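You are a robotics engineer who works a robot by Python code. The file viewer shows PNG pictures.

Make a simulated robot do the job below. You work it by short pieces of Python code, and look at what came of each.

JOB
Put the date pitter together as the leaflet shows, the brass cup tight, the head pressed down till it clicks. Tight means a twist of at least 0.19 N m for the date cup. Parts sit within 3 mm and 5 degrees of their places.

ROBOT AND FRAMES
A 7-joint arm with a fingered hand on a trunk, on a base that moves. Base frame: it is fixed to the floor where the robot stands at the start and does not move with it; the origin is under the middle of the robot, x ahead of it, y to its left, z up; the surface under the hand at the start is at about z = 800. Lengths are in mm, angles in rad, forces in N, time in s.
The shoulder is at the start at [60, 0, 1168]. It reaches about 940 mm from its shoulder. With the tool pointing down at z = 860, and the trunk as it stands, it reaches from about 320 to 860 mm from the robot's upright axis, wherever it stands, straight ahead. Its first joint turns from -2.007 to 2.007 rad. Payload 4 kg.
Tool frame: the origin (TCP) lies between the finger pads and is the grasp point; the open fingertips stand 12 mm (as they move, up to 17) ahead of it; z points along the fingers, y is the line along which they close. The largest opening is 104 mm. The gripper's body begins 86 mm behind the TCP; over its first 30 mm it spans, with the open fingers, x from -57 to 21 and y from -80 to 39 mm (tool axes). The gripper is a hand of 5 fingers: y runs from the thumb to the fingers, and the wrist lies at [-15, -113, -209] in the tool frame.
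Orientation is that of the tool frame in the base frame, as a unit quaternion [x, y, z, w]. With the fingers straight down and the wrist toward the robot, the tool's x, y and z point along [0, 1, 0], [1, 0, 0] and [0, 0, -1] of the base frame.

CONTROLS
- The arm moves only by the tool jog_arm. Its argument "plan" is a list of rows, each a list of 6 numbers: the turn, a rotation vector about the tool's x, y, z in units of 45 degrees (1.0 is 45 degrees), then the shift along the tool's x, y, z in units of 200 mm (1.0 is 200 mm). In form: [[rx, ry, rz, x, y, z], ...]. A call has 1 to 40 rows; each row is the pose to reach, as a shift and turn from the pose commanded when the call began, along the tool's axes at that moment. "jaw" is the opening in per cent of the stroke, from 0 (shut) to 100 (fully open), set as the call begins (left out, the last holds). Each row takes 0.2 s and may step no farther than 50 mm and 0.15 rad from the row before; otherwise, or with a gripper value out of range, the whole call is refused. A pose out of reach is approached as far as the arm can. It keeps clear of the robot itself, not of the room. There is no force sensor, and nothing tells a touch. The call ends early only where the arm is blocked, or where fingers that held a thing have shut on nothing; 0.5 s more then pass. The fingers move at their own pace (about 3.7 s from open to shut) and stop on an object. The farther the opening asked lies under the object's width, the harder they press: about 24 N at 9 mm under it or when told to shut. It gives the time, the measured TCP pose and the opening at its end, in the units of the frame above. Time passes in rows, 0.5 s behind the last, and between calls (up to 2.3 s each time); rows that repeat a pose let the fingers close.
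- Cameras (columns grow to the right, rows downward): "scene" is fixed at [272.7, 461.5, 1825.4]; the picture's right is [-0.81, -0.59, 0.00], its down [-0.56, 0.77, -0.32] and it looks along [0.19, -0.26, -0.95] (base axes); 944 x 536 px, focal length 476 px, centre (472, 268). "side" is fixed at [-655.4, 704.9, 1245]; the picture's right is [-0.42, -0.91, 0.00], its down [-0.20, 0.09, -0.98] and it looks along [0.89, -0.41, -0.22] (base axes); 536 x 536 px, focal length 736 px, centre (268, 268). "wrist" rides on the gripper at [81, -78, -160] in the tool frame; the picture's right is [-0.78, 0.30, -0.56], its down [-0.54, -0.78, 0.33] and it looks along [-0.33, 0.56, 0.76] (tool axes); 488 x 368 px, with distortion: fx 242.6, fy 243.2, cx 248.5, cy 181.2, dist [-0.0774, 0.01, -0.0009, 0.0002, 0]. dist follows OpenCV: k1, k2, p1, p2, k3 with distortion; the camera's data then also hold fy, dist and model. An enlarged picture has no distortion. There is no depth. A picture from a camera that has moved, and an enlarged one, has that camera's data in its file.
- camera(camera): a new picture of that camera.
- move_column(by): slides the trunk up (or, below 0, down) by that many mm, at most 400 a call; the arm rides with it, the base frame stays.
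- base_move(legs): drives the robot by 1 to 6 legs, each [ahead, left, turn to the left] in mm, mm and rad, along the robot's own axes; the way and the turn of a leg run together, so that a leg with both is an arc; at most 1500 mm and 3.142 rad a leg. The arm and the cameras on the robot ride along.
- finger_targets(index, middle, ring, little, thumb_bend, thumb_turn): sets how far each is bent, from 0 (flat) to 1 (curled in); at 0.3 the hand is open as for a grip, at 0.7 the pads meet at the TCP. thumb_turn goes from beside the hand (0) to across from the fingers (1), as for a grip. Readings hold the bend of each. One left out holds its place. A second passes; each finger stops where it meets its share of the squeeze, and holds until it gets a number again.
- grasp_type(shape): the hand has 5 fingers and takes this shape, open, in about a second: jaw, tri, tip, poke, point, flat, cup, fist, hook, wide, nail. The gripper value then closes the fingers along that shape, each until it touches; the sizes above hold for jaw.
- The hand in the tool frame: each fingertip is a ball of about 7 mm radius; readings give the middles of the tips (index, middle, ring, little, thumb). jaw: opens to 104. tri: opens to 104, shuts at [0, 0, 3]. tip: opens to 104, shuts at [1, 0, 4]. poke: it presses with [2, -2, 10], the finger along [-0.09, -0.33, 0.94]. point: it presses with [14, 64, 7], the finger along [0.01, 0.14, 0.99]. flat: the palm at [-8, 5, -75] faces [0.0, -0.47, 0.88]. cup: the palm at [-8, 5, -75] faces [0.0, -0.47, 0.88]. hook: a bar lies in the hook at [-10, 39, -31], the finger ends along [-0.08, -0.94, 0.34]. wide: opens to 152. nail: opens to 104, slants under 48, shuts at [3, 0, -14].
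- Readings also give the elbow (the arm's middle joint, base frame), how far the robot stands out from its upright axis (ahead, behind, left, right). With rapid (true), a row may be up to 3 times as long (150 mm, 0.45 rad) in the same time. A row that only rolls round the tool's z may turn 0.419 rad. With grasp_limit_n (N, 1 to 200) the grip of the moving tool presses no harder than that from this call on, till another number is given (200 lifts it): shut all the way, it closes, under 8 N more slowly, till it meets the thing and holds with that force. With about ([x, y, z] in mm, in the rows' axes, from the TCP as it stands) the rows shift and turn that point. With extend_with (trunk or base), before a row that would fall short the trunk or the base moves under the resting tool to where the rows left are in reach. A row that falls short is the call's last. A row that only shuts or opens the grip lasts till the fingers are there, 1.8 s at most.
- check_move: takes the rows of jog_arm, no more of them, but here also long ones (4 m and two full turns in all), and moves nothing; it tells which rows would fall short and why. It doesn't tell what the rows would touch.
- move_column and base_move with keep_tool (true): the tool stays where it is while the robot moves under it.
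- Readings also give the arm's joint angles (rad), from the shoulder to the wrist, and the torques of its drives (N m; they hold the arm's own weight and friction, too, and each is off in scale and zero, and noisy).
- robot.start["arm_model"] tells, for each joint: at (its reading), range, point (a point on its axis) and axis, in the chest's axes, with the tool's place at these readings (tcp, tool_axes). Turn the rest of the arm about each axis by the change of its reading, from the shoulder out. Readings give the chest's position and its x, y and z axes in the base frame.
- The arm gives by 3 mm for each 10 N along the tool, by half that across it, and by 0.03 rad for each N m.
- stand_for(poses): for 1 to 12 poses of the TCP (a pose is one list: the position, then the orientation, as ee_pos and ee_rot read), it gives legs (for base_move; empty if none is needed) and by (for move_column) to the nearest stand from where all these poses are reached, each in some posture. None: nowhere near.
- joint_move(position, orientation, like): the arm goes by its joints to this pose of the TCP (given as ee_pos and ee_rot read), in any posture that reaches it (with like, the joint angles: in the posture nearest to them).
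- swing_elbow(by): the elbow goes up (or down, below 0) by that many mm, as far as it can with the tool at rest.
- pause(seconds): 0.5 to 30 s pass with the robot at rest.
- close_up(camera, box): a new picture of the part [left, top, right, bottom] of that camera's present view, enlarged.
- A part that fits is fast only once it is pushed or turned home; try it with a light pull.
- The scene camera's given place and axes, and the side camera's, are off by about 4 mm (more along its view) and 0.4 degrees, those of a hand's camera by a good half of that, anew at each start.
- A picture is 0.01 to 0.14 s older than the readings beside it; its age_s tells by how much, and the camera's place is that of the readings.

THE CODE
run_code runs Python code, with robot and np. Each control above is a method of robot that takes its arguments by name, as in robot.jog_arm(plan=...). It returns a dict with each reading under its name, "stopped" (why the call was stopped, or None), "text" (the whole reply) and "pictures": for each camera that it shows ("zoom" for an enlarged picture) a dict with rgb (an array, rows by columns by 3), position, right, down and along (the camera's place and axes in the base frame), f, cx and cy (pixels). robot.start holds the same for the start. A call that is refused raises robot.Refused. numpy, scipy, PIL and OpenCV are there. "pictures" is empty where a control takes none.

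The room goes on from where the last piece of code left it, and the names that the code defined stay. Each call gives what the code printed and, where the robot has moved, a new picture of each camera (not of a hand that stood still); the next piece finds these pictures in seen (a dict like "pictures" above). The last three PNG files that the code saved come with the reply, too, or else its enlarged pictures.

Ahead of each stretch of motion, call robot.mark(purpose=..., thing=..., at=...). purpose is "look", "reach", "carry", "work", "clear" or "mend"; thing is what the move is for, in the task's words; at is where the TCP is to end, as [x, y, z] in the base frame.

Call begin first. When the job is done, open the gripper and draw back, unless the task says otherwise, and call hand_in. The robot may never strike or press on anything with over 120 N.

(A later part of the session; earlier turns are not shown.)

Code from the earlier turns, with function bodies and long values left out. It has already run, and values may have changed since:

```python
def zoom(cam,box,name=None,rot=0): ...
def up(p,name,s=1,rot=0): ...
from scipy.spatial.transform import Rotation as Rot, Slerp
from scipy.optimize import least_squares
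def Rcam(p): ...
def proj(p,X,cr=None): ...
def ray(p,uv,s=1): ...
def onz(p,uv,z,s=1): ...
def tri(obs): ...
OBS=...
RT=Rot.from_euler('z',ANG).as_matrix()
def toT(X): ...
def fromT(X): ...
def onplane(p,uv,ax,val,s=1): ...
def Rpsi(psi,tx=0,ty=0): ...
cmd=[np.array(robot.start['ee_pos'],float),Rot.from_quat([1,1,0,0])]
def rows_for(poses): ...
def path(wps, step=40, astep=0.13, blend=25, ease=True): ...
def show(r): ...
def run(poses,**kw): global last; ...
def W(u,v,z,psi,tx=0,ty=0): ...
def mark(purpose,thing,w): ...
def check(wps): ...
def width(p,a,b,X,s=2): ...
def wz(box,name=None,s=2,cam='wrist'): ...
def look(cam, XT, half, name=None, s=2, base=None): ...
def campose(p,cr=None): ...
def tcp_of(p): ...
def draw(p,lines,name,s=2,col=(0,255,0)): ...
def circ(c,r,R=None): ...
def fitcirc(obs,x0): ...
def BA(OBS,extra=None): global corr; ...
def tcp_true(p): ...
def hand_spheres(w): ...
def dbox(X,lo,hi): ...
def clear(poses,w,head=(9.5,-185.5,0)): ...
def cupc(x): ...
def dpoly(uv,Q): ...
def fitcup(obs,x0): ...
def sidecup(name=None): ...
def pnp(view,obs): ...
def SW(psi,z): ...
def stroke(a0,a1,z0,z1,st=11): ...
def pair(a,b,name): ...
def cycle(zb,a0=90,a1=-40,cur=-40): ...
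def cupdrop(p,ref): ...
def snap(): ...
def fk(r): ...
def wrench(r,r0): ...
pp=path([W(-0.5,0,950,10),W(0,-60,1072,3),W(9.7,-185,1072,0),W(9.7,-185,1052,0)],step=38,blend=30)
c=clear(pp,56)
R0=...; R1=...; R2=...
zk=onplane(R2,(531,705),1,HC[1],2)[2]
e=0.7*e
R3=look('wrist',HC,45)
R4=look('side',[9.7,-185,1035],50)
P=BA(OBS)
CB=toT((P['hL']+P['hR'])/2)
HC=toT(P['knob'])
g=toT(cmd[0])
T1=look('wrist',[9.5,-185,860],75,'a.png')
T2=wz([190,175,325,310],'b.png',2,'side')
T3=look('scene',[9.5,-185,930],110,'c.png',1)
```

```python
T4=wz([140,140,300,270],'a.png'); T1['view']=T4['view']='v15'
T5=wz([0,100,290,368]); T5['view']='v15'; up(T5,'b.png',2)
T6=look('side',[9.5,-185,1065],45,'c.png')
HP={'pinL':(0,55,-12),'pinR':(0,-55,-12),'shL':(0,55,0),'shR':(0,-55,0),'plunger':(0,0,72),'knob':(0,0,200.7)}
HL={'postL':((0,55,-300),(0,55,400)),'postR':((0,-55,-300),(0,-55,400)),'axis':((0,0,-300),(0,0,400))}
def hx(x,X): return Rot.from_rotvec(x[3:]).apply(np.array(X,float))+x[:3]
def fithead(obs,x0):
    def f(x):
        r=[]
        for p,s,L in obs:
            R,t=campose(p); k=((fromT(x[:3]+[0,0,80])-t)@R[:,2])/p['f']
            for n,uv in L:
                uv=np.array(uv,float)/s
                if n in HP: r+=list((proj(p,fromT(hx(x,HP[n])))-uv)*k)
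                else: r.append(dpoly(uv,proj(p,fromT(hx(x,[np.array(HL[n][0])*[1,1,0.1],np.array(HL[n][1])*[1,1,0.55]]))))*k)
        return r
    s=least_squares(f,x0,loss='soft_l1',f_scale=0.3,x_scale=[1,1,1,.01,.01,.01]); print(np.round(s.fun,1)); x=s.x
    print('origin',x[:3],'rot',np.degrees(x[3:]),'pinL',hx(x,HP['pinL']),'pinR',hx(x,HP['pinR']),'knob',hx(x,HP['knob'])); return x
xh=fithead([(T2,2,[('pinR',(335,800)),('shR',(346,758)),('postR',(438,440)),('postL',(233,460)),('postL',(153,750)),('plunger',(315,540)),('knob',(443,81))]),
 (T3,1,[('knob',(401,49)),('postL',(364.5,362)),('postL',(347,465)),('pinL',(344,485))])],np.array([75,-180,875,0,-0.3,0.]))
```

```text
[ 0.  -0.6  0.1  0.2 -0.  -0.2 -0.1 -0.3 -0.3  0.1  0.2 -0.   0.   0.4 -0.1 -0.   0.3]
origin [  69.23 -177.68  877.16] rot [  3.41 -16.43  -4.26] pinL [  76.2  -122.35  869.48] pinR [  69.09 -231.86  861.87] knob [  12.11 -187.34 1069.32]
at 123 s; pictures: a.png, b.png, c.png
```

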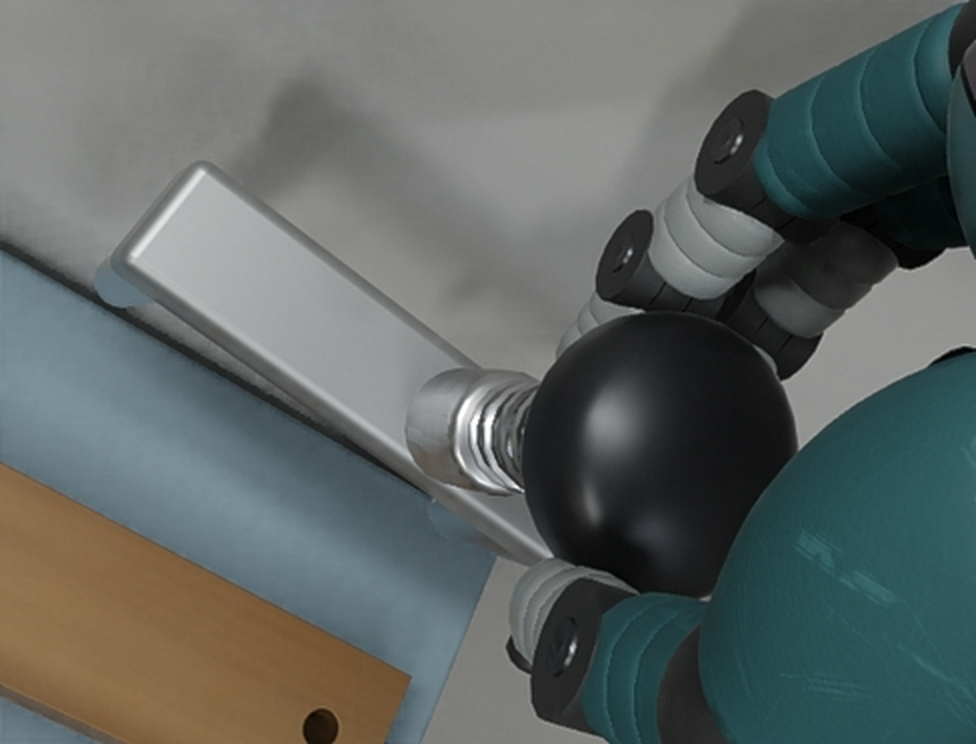

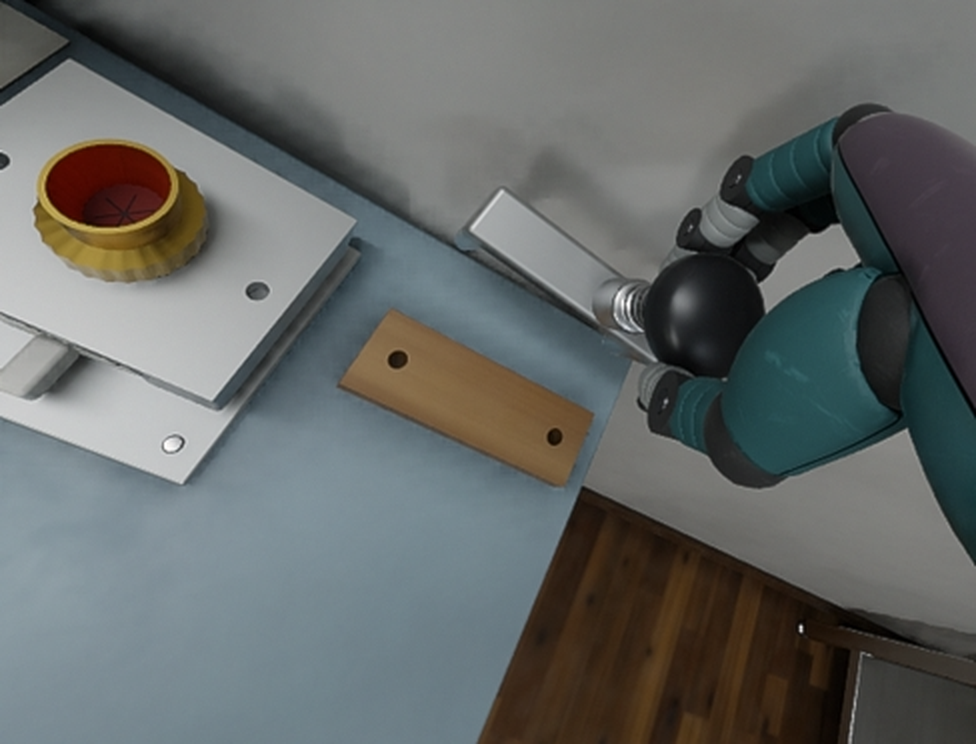

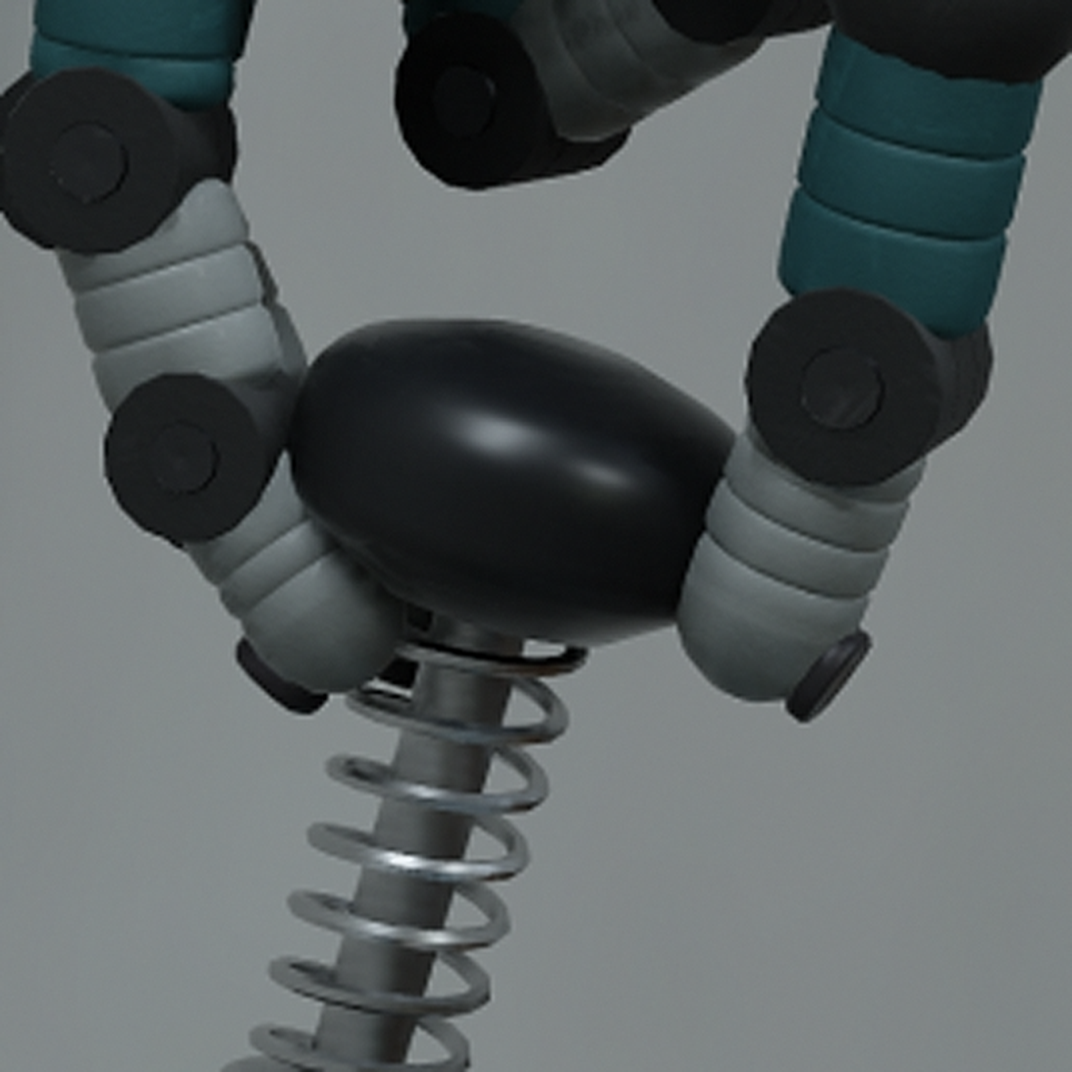

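```python
pnp('v15',[(T5,2,{'FR':(212,402),'BR':(356,220),'hR':(257.5,290.5),'bR':(173,443)}),(T1,2,{'wFL':(88,327),'wBL':(226,129),'wFR':(685,604)})])
xh=fithead([(T2,2,[('pinR',(335,800)),('shR',(346,758)),('postR',(438,440)),('postL',(233,460)),('postL',(153,750)),('plunger',(315,540)),('knob',(443,81))]),
 (T3,1,[('knob',(401,49)),('postL',(364.5,362)),('postL',(347,465)),('pinL',(344,485))]),(T4,2,[('knob',(660,455)),('shL',(119,283)),('shR',(450,516))])],xh)
RTr=Rot.from_matrix(RT)
def HW(x,org,yaw=0):
    # hand pose that puts the head (now at x) upright with its origin at org
    dR=Rot.from_euler('z',yaw,degrees=True)*Rot.from_rotvec(x[3:]).inv()
    return (fromT(np.array(org,float)+dR.apply(toT(cmd[0])-x[:3])),RTr*dR*RTr.inv()*cmd[1])
def headpath(x,pp):
    loc=cmd[1].inv().apply(fromT(hx(x,[HP['pinL'],HP['pinR']]))-cmd[0])
    return np.array([toT(p+R.apply(loc)).ravel() for p,R in pp])
w1=HW(xh,[-45,-160,902]); w2=HW(xh,[0,0,880])
check([w1,HW(xh,[-58,-10,902]),w2])
pp=path([w1],step=14,astep=0.045); print(len(pp),clear(pp,24,(0,-900,0)),clear([w2],50,(0,-900,0))); print(headpath(xh,pp))
```

```text
pnp [-0.01  0.09 -0.03] [-1.32 -0.01 -0.58] 3.122081528952549
[ 0.2 -0.2  0.2  0.5 -0.2 -0.   0.1 -0.3 -0.2  0.1  0.2  0.4  0.6 -0.  -0.6  0.3  1.1  1.6 -0.1  0.7 -1.7  0.8 -0.9]
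origin [  68.67 -176.55  877.28] rot [  3.52 -16.37  -4.44] pinL [  75.79 -121.23  869.72] pinR [  68.35 -230.69  861.85] knob [  11.74 -186.5  1069.48]
every row is in reach
fingertips at the last pose, as now bent (base frame): [[625.0, 253.0, 1065.0], [639.0, 241.0, 1066.0], [646.0, 232.0, 1139.0], [655.0, 224.0, 1145.0], [606.0, 222.0, 1078.0]]
9 {'leaflet': 250, 'wall': 36, 'base': 209, 'bar': 612, 'knob': 643, 'stem': 655} {'leaflet': 83, 'wall': 29, 'base': 183, 'bar': 796, 'knob': 832, 'stem': 843}
[[  68.91 -120.13  870.4    61.84 -229.65  863.04]
 [  55.1  -118.    871.94   48.79 -227.63  865.58]
 [  37.74 -115.44  874.19   32.42 -225.19  869.05]
 [  20.3  -113.01  876.83   16.02 -222.86  872.86]
 [   2.78 -110.7   879.85   -0.41 -220.62  877.01]
 [ -14.8  -108.5   883.26  -16.85 -218.47  881.51]
 [ -29.89 -106.71  886.48  -30.93 -216.7   885.63]
 [ -39.96 -105.56  888.8   -40.31 -215.56  888.51]
 [ -45.   -105.    890.    -45.   -215.    890.  ]]
at 123 s; pictures: scene, wrist, side
```

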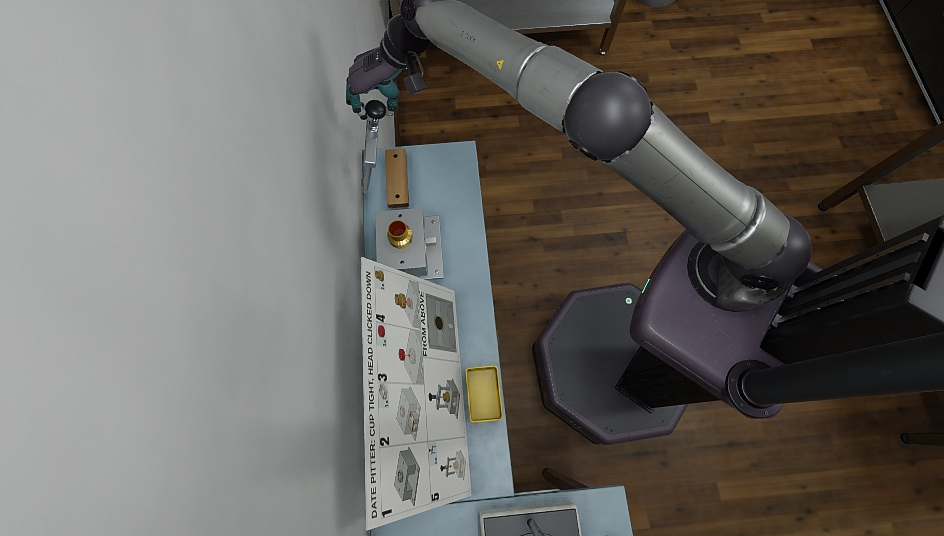

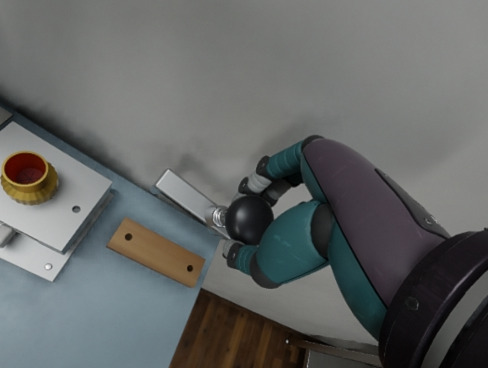

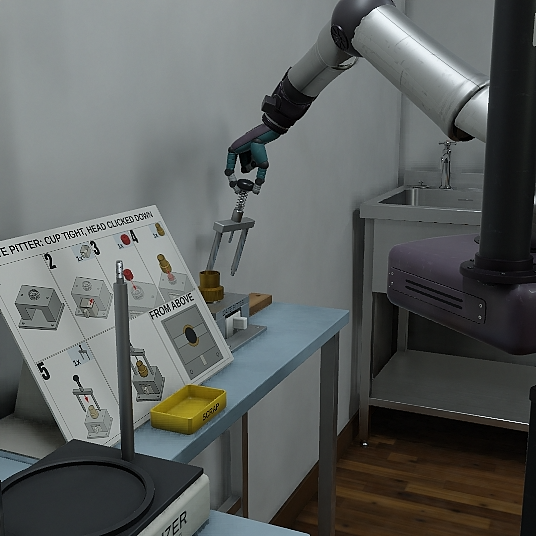

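```python
mark('carry','head',w2)
r=run(pp)
U1=look('wrist',[-45,-160,960],80,'a.png'); U2=look('side',[-45,-160,1000],135,'b.png'); U3=look('scene',[-45,-160,990],110,'c.png',1)
```

```text
t 125.5 stopped None | T pos [ -49.49 -161.01 1095.2 ] cmd [ -49.21 -160.52 1095.73] rot err(T,deg) [-0.11  0.04  0.12] w 23.3
  tips [[8.3, 16.7, 3.6], [-10.1, 17.7, 2.4], [-24.8, -4.4, -66.5], [-37.0, -5.3, -70.3], [0.3, -20.1, 2.7]] bend [0.63, 0.62, 1.0, 1.0, 0.6, 1.0]
  q [-0.412, 0.934, -0.763, 0.951, -2.253, -1.216, 2.058] tau [0.58, -23.33, -4.03, -7.21, 0.51, 0.14, 0.11]
at 126 s; pictures: scene, wrist, side, a.png, b.png, c.png
```

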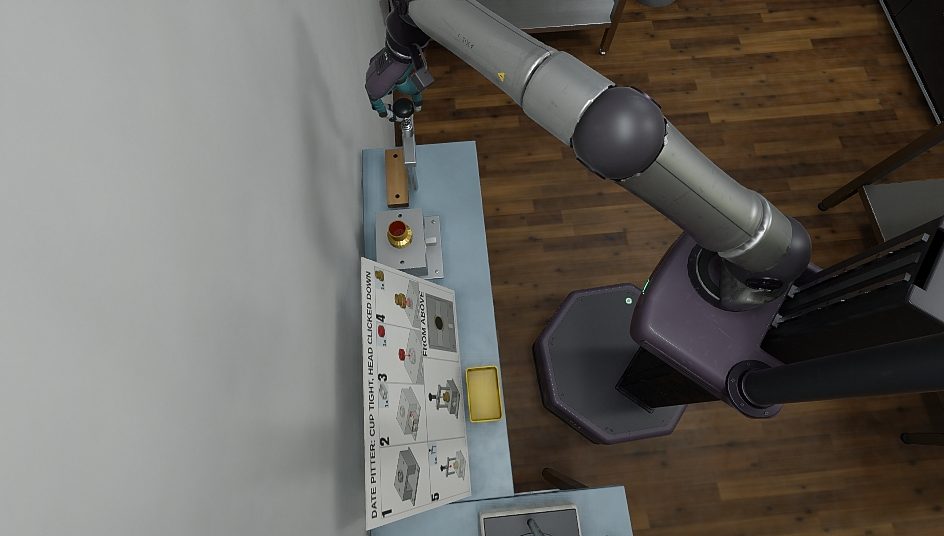

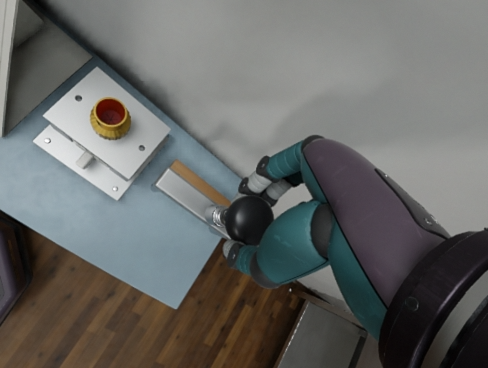

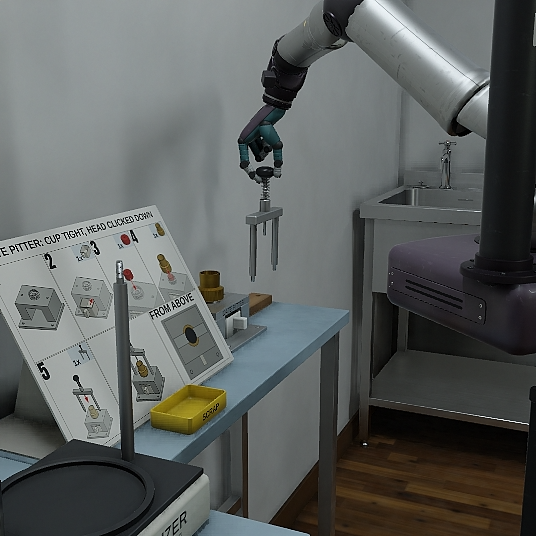

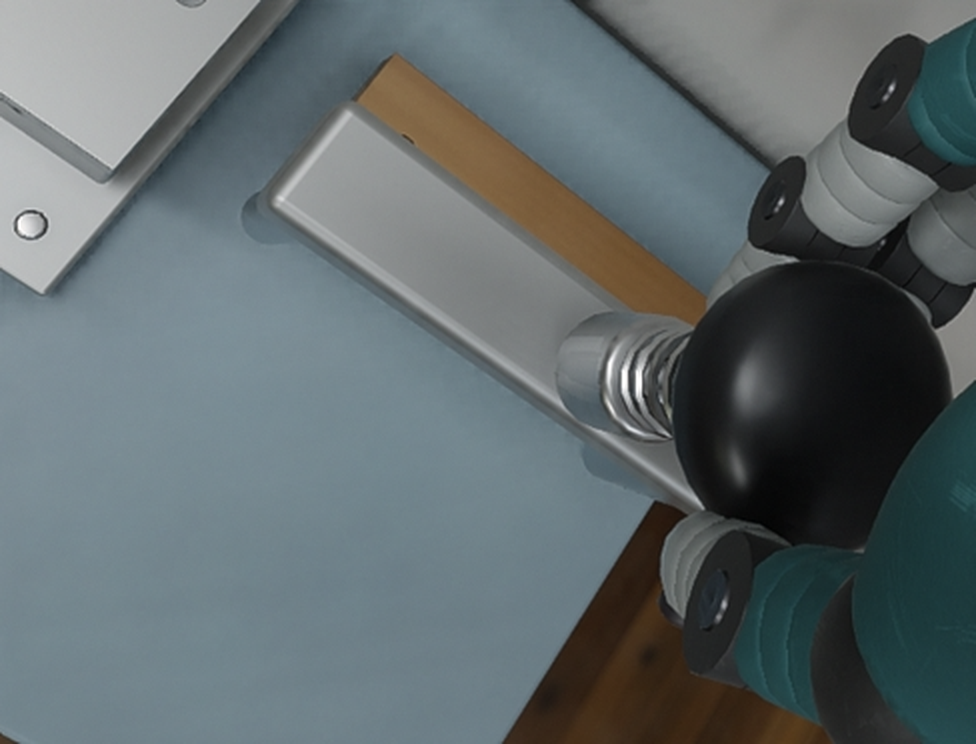

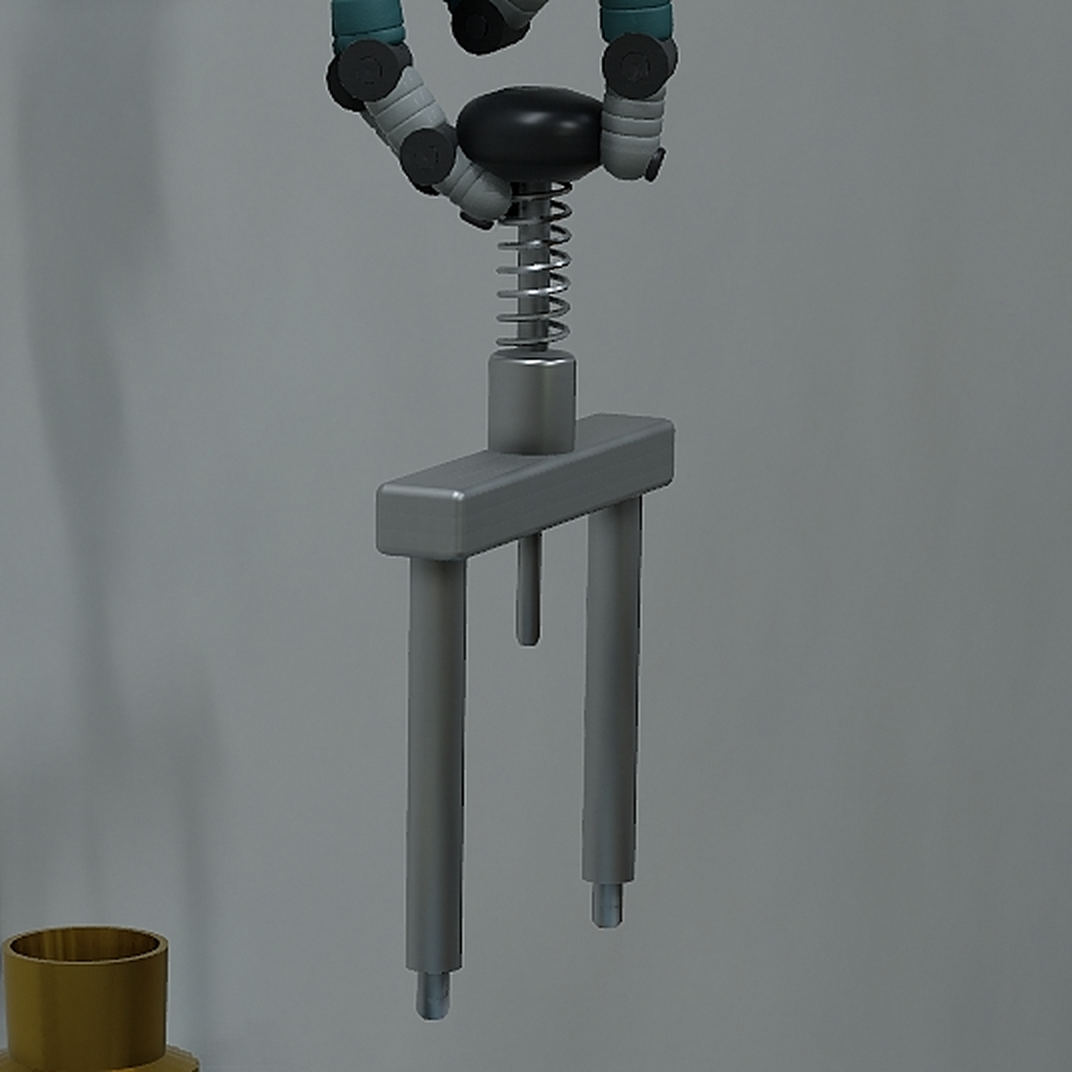

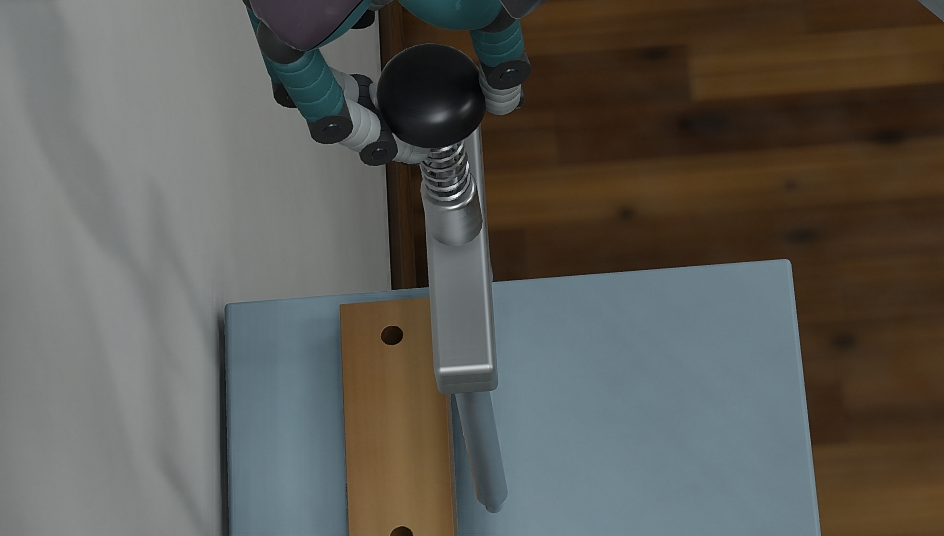

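```python
U4=look('side',[-45,-160,915],45,'a.png'); U5=look('scene',[-45,-105,905],35,'b.png',1); U0=wz([15,55,255,245],'c.png'); U0['view']=U1['view']='v16'
```

```text
at 126 s; pictures: a.png, b.png, c.png
```

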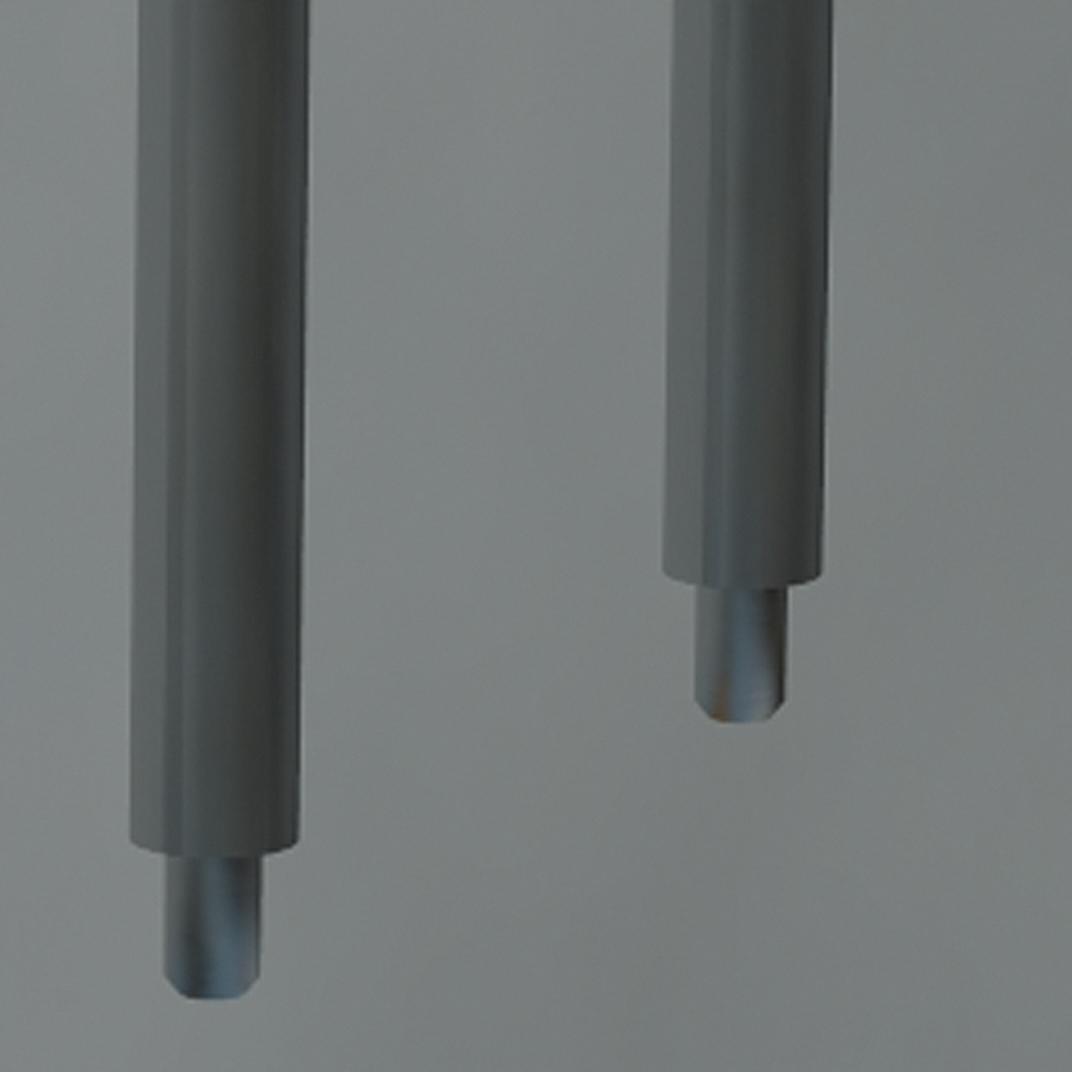

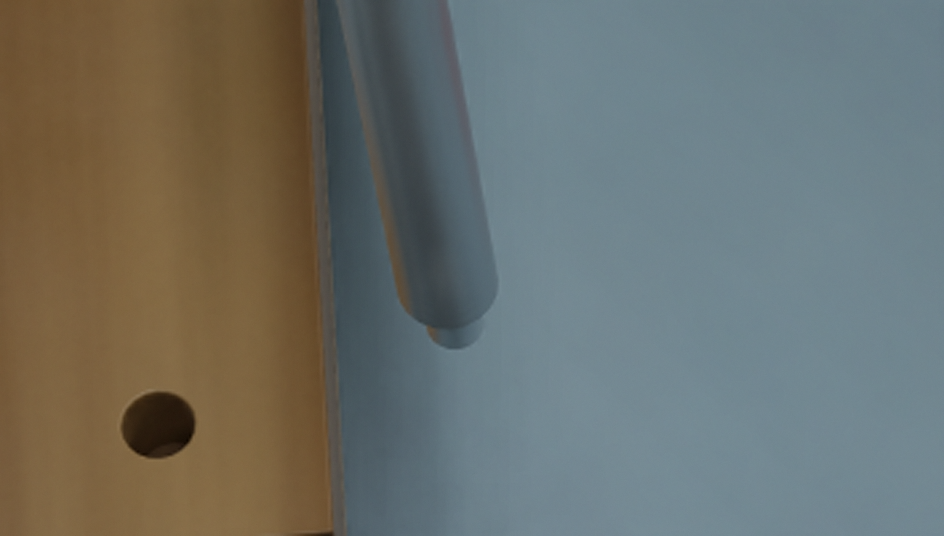

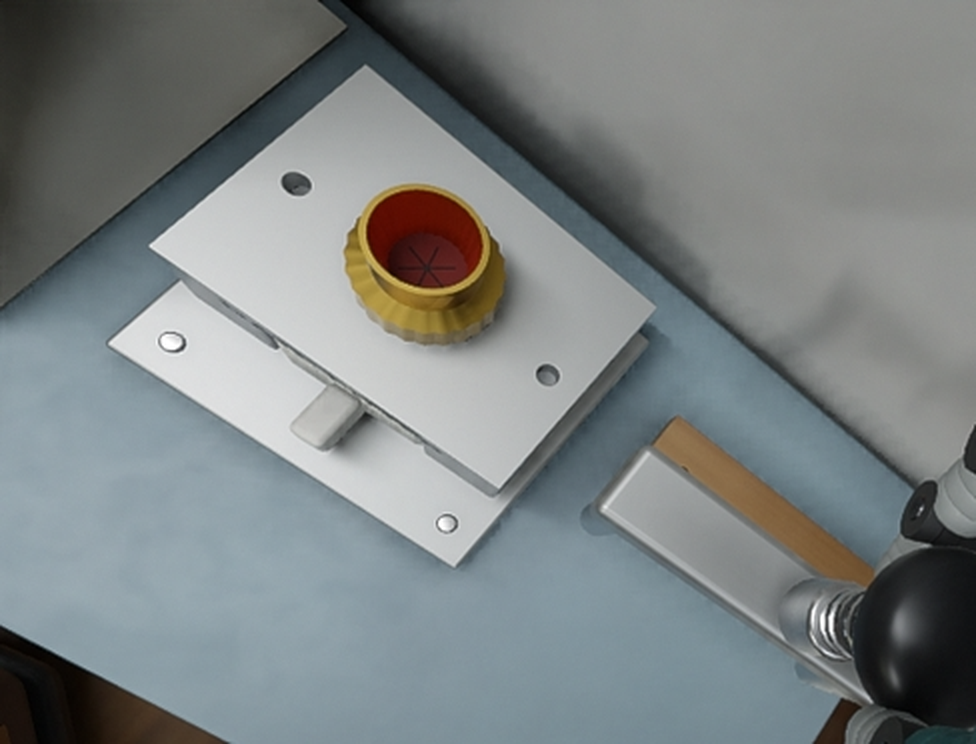

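```python
pnp('v16',[(U0,2,{'FR':(498,488),'FL':(149,245),'BR':(656,307),'hL':(296.5,183.5),'hR':(548,375),'bL':(172,341.5),'bR':(447,523)})])
HP['pinL']=(0,55,-13.2); HP['pinR']=(0,-55,-13.2)
xh=fithead([(U4,2,[('pinL',(212,993)),('pinR',(739,717)),('shL',(214.5,836)),('shR',(742,571)),('postL',(225,5)),('postR',(753,5))]),
 (U2,2,[('knob',(535,134)),('plunger',(527.5,643)),('postL',(439,575)),('postR',(615.5,520))]),
 (U5,1,[('shL',(447.5,285)),('postL',(391.5,3))]),(U3,1,[('knob',(431.5,95.5))]),(U1,2,[('knob',(813,407))])],np.array([-45,-160,902,0,0,0.]))
pp=path([HW(xh,[-54,-115,905]),HW(xh,[-54,-5,905]),HW(xh,[CB[0],CB[1],905]),HW(xh,[CB[0],CB[1],889])],step=22,astep=0.04,blend=25)
hp=headpath(xh,pp); print(hp); gap=np.hypot(hp[:,0],hp[:,1]).min()-33.5; print(gap,clear(pp,24,(0,-900,0)))
if gap>10 and np.abs(xh[3:]).max()<0.05:
    r=run(pp)
    V0=look('wrist',[0,0,900],100,'a.png'); V0['view']='v17'; V2=look('side',[0,-20,900],55,'b.png'); V3=look('scene',[0,0,880],75,'c.png',1)
```

```text
pnp [ 0.01 -0.01  0.  ] [ 0.19 -0.36  0.06] 0.9902445278502796
[ 0.1 -0.2  0.1  0.1 -0.  -0.1  0.1 -0.   0.2  0.1 -0.2  0.  -0.   0.2  0.4  0.3  0.1 -0.3 -0.2 -0.1 -0.1 -0.2  0.6]
origin [ -40.57 -160.53  900.19] rot [ 0.19 -0.94  0.21] pinL [ -40.56 -105.48  887.17] pinR [ -40.16 -215.48  886.81] knob [ -43.87 -161.19 1100.86]
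[[ -42.91  -97.51  887.98  -42.58 -207.51  887.68]
 [ -47.62  -81.55  889.6   -47.44 -191.55  889.43]
 [ -52.42  -61.46  891.1   -52.41 -171.46  891.09]
 [ -53.95  -40.82  891.78  -53.95 -150.82  891.78]
 [ -54.    -19.97  891.8   -54.   -129.97  891.8 ]
 [ -54.      0.89  891.8   -54.   -109.11  891.8 ]
 [ -54.     21.74  891.8   -54.    -88.26  891.8 ]
 [ -50.91   39.76  891.8   -50.91  -70.24  891.8 ]
 [ -39.27   49.91  891.8   -39.27  -60.09  891.8 ]
 [ -19.81   52.89  891.8   -19.81  -57.11  891.8 ]
 [  -3.17   54.3   890.63   -3.17  -55.7   890.63]
 [  -0.13   54.56  881.76   -0.13  -55.44  881.76]
 [  -0.13   54.56  875.8    -0.13  -55.44  875.8 ]]
20.507258901454982 {'leaflet': 87, 'wall': 39, 'base': 198, 'bar': 655, 'knob': 683, 'stem': 695}
t 128.6 stopped None | T pos [  -6.19    1.24 1085.2 ] cmd [  -5.55    0.23 1084.65] rot err(T,deg) [0.11 0.29 0.19] w 22.9
  tips [[9.2, 17.0, 3.0], [-8.6, 18.2, 3.3], [-24.8, -4.4, -66.5], [-37.0, -5.3, -70.3], [-0.8, -20.5, 1.9]] bend [0.63, 0.62, 1.0, 1.0, 0.62, 1.0]
  q [-0.784, 0.852, -0.801, 1.169, -2.323, -1.077, 2.278] tau [0.1, -22.14, -4.18, -6.94, 0.56, 0.36, 0.05]
at 129 s; pictures: scene, wrist, side, a.png, b.png, c.png
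```

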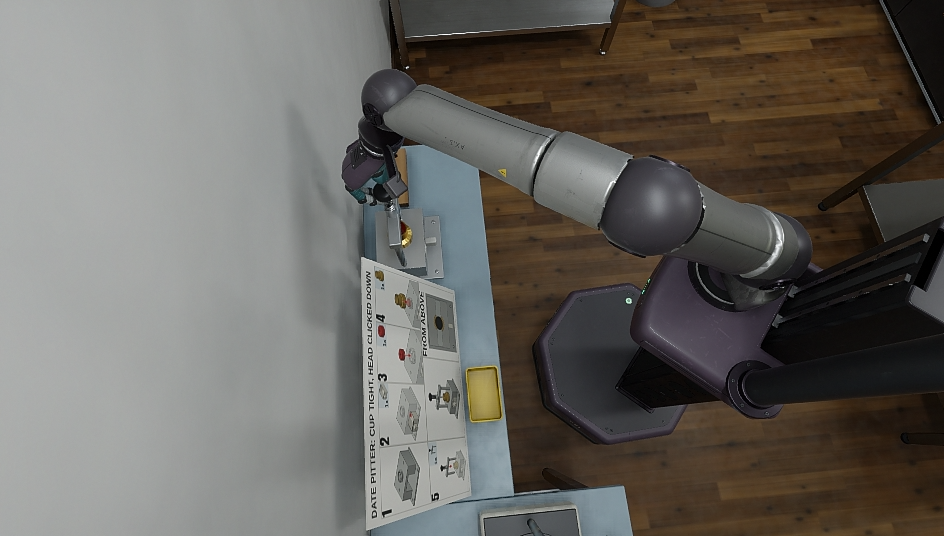

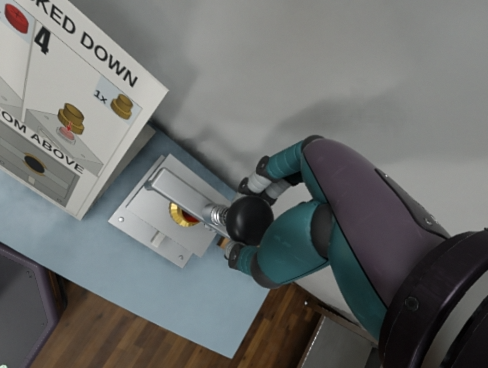

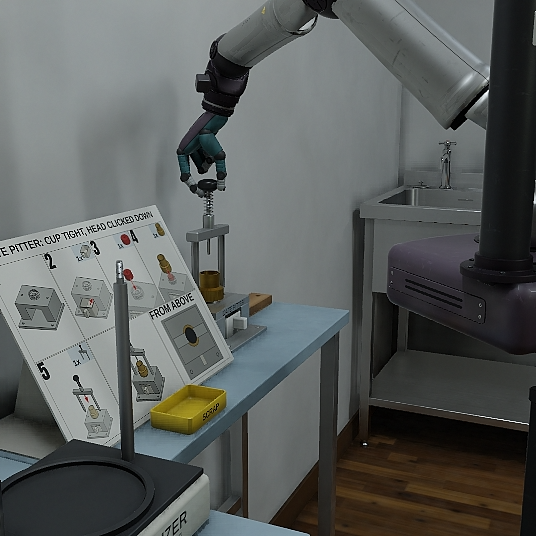

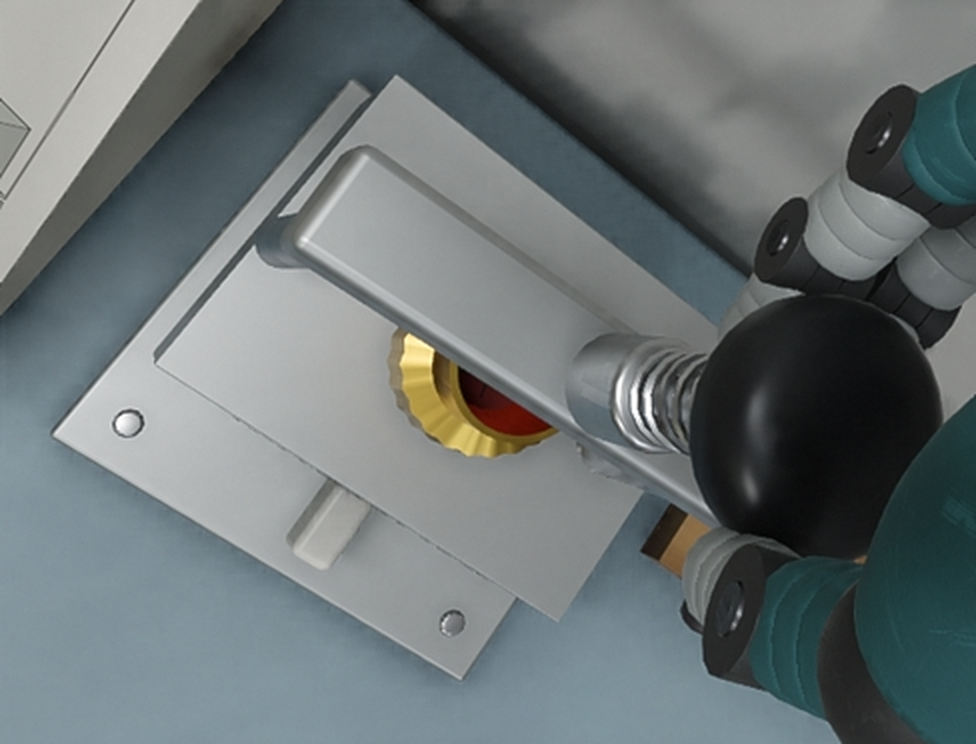

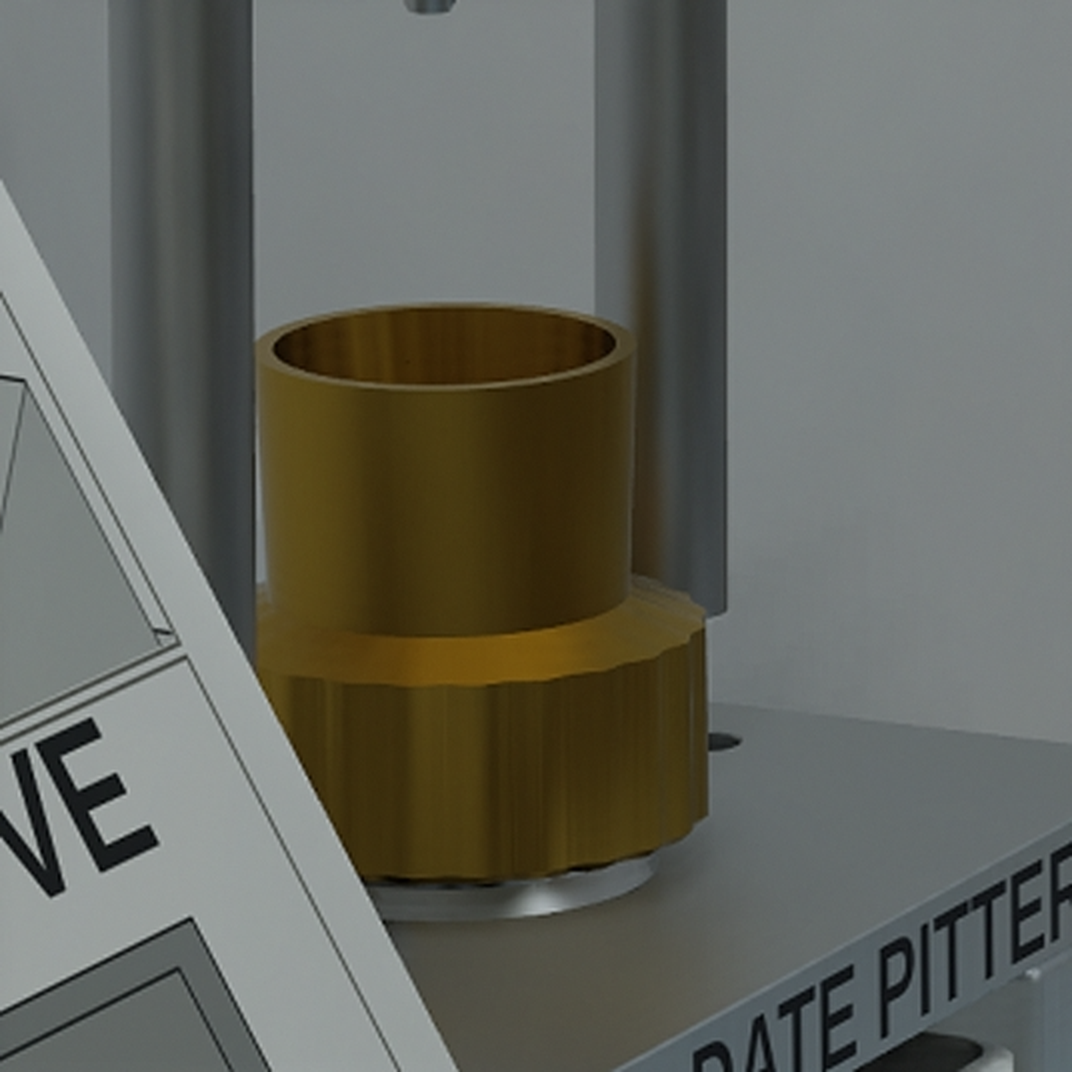

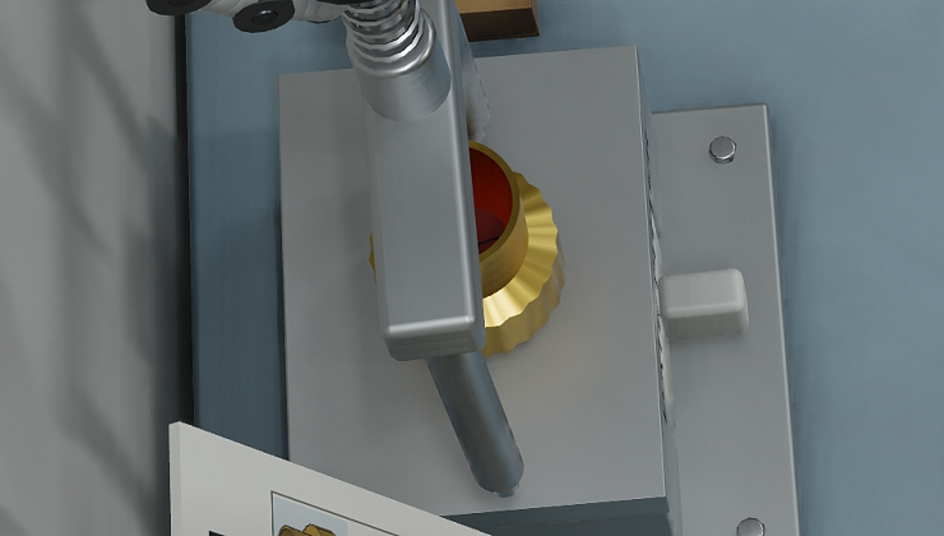

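```python
pnp('v17',[(V0,2,{'FR':(557,621),'FL':(157,363),'bL':(128,423),'bR':(452,623)})])
V4=look('side',[0,0,985],125,'a.png'); V5=look('scene',[0,55,885],30); V6=look('scene',[0,-55,885],30)
hl,hr=toT(P['hL']),toT(P['hR'])
draw(V5,[circ(hl,4.6)],'b.png',1); draw(V6,[circ(hr,4.6)],'c.png',1)
```

```text
pnp [-0.03 -0.06  0.05] [ 0.53 -0.37  0.81] 1.455930392825735
at 129 s; pictures: a.png, b.png, c.png
```

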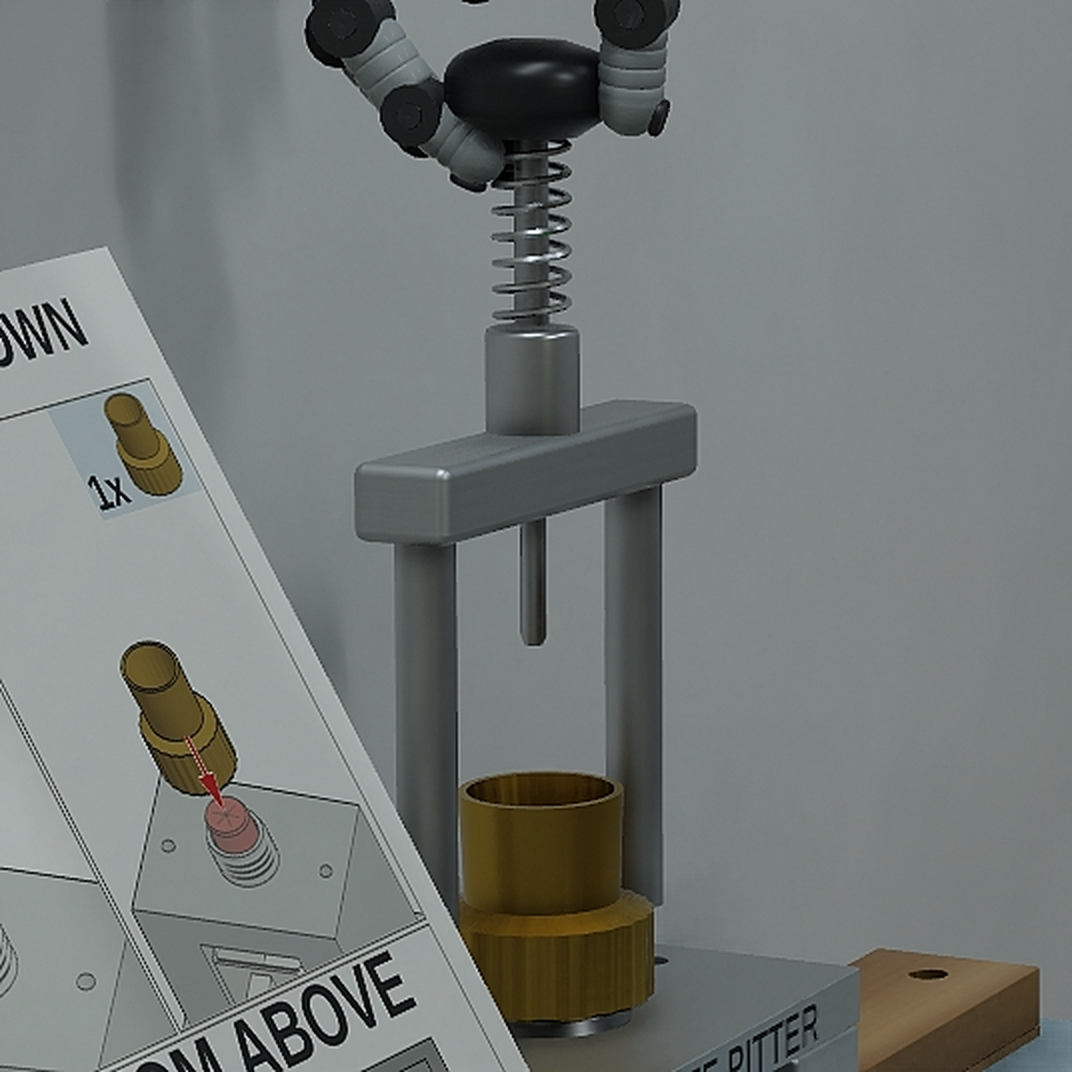

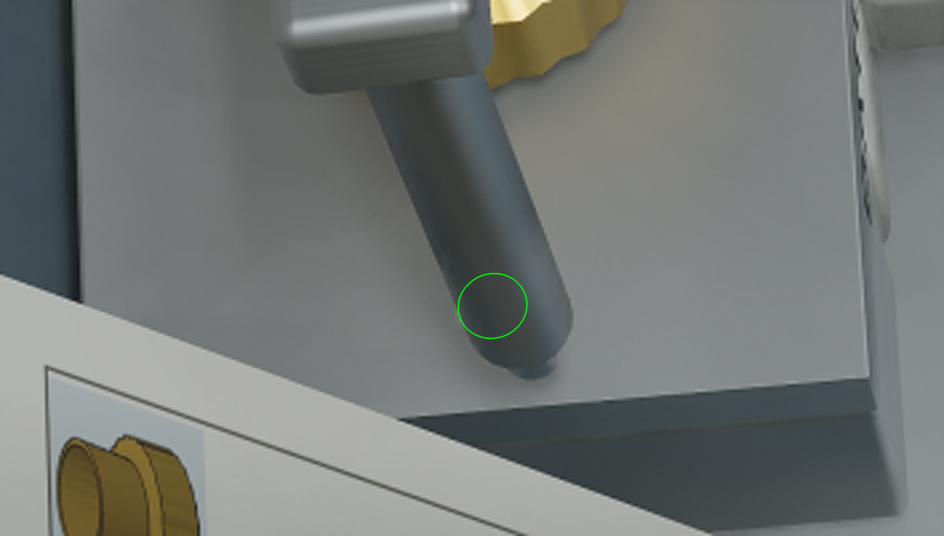

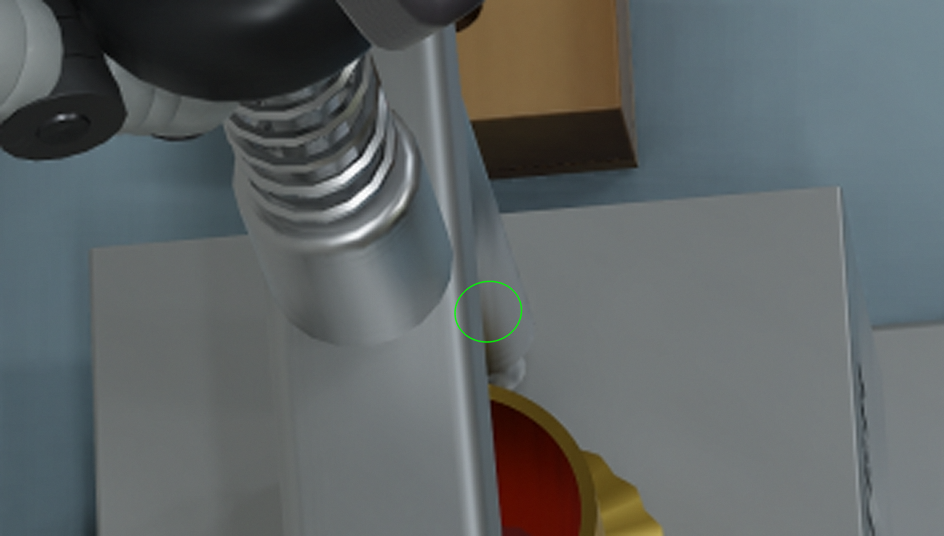

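```python
xh=fithead([(V2,2,[('shR',(662.5,608)),('postR',(660.5,5)),('postR',(661.5,300)),('postL',(180,5)),('postL',(183,380)),('plunger',(429.5,10))]),
 (V4,2,[('knob',(530,90))]),(V5,1,[('shL',(520,320)),('postL',(426.5,85)),('pinL',(533,362))]),(V6,1,[('pinR',(502,374))]),(V0,2,[('knob',(817,427)),('shL',(279,243))])],np.array([0,9,889,0,0,0.]))
def headlines(x): return [hx(x,circ([0,s*55,z],r)) for s in (1,-1) for z,r in ((0,7),(-11.6,4),(-13.2,2.4))]+[hx(x,[[-12,-67,z],[12,-67,z],[12,67,z],[-12,67,z],[-12,-67,z]]) for z in (123.5,)]+[hx(x,circ([0,0,123.5],11))]
draw(V0,headlines(xh),'a.png'); draw(V6,headlines(xh),'b.png',1)
```

```text
[ 0.1  0.1 -0.1 -0.1 -0.  -0.1  0.  -0.   0.1 -0.1  0.1  0.4  0.   0.3 -0.2 -0.2  0.2 -0.  -0.1  0.8 -0.5]
origin [ -4.04  10.5  889.31] rot [2.71 0.51 2.45] pinL [ -6.51  66.01 878.74] pinR [ -1.83 -43.76 873.51] knob [  -2.07    1.04 1089.78]
at 129 s; pictures: a.png, b.png
```

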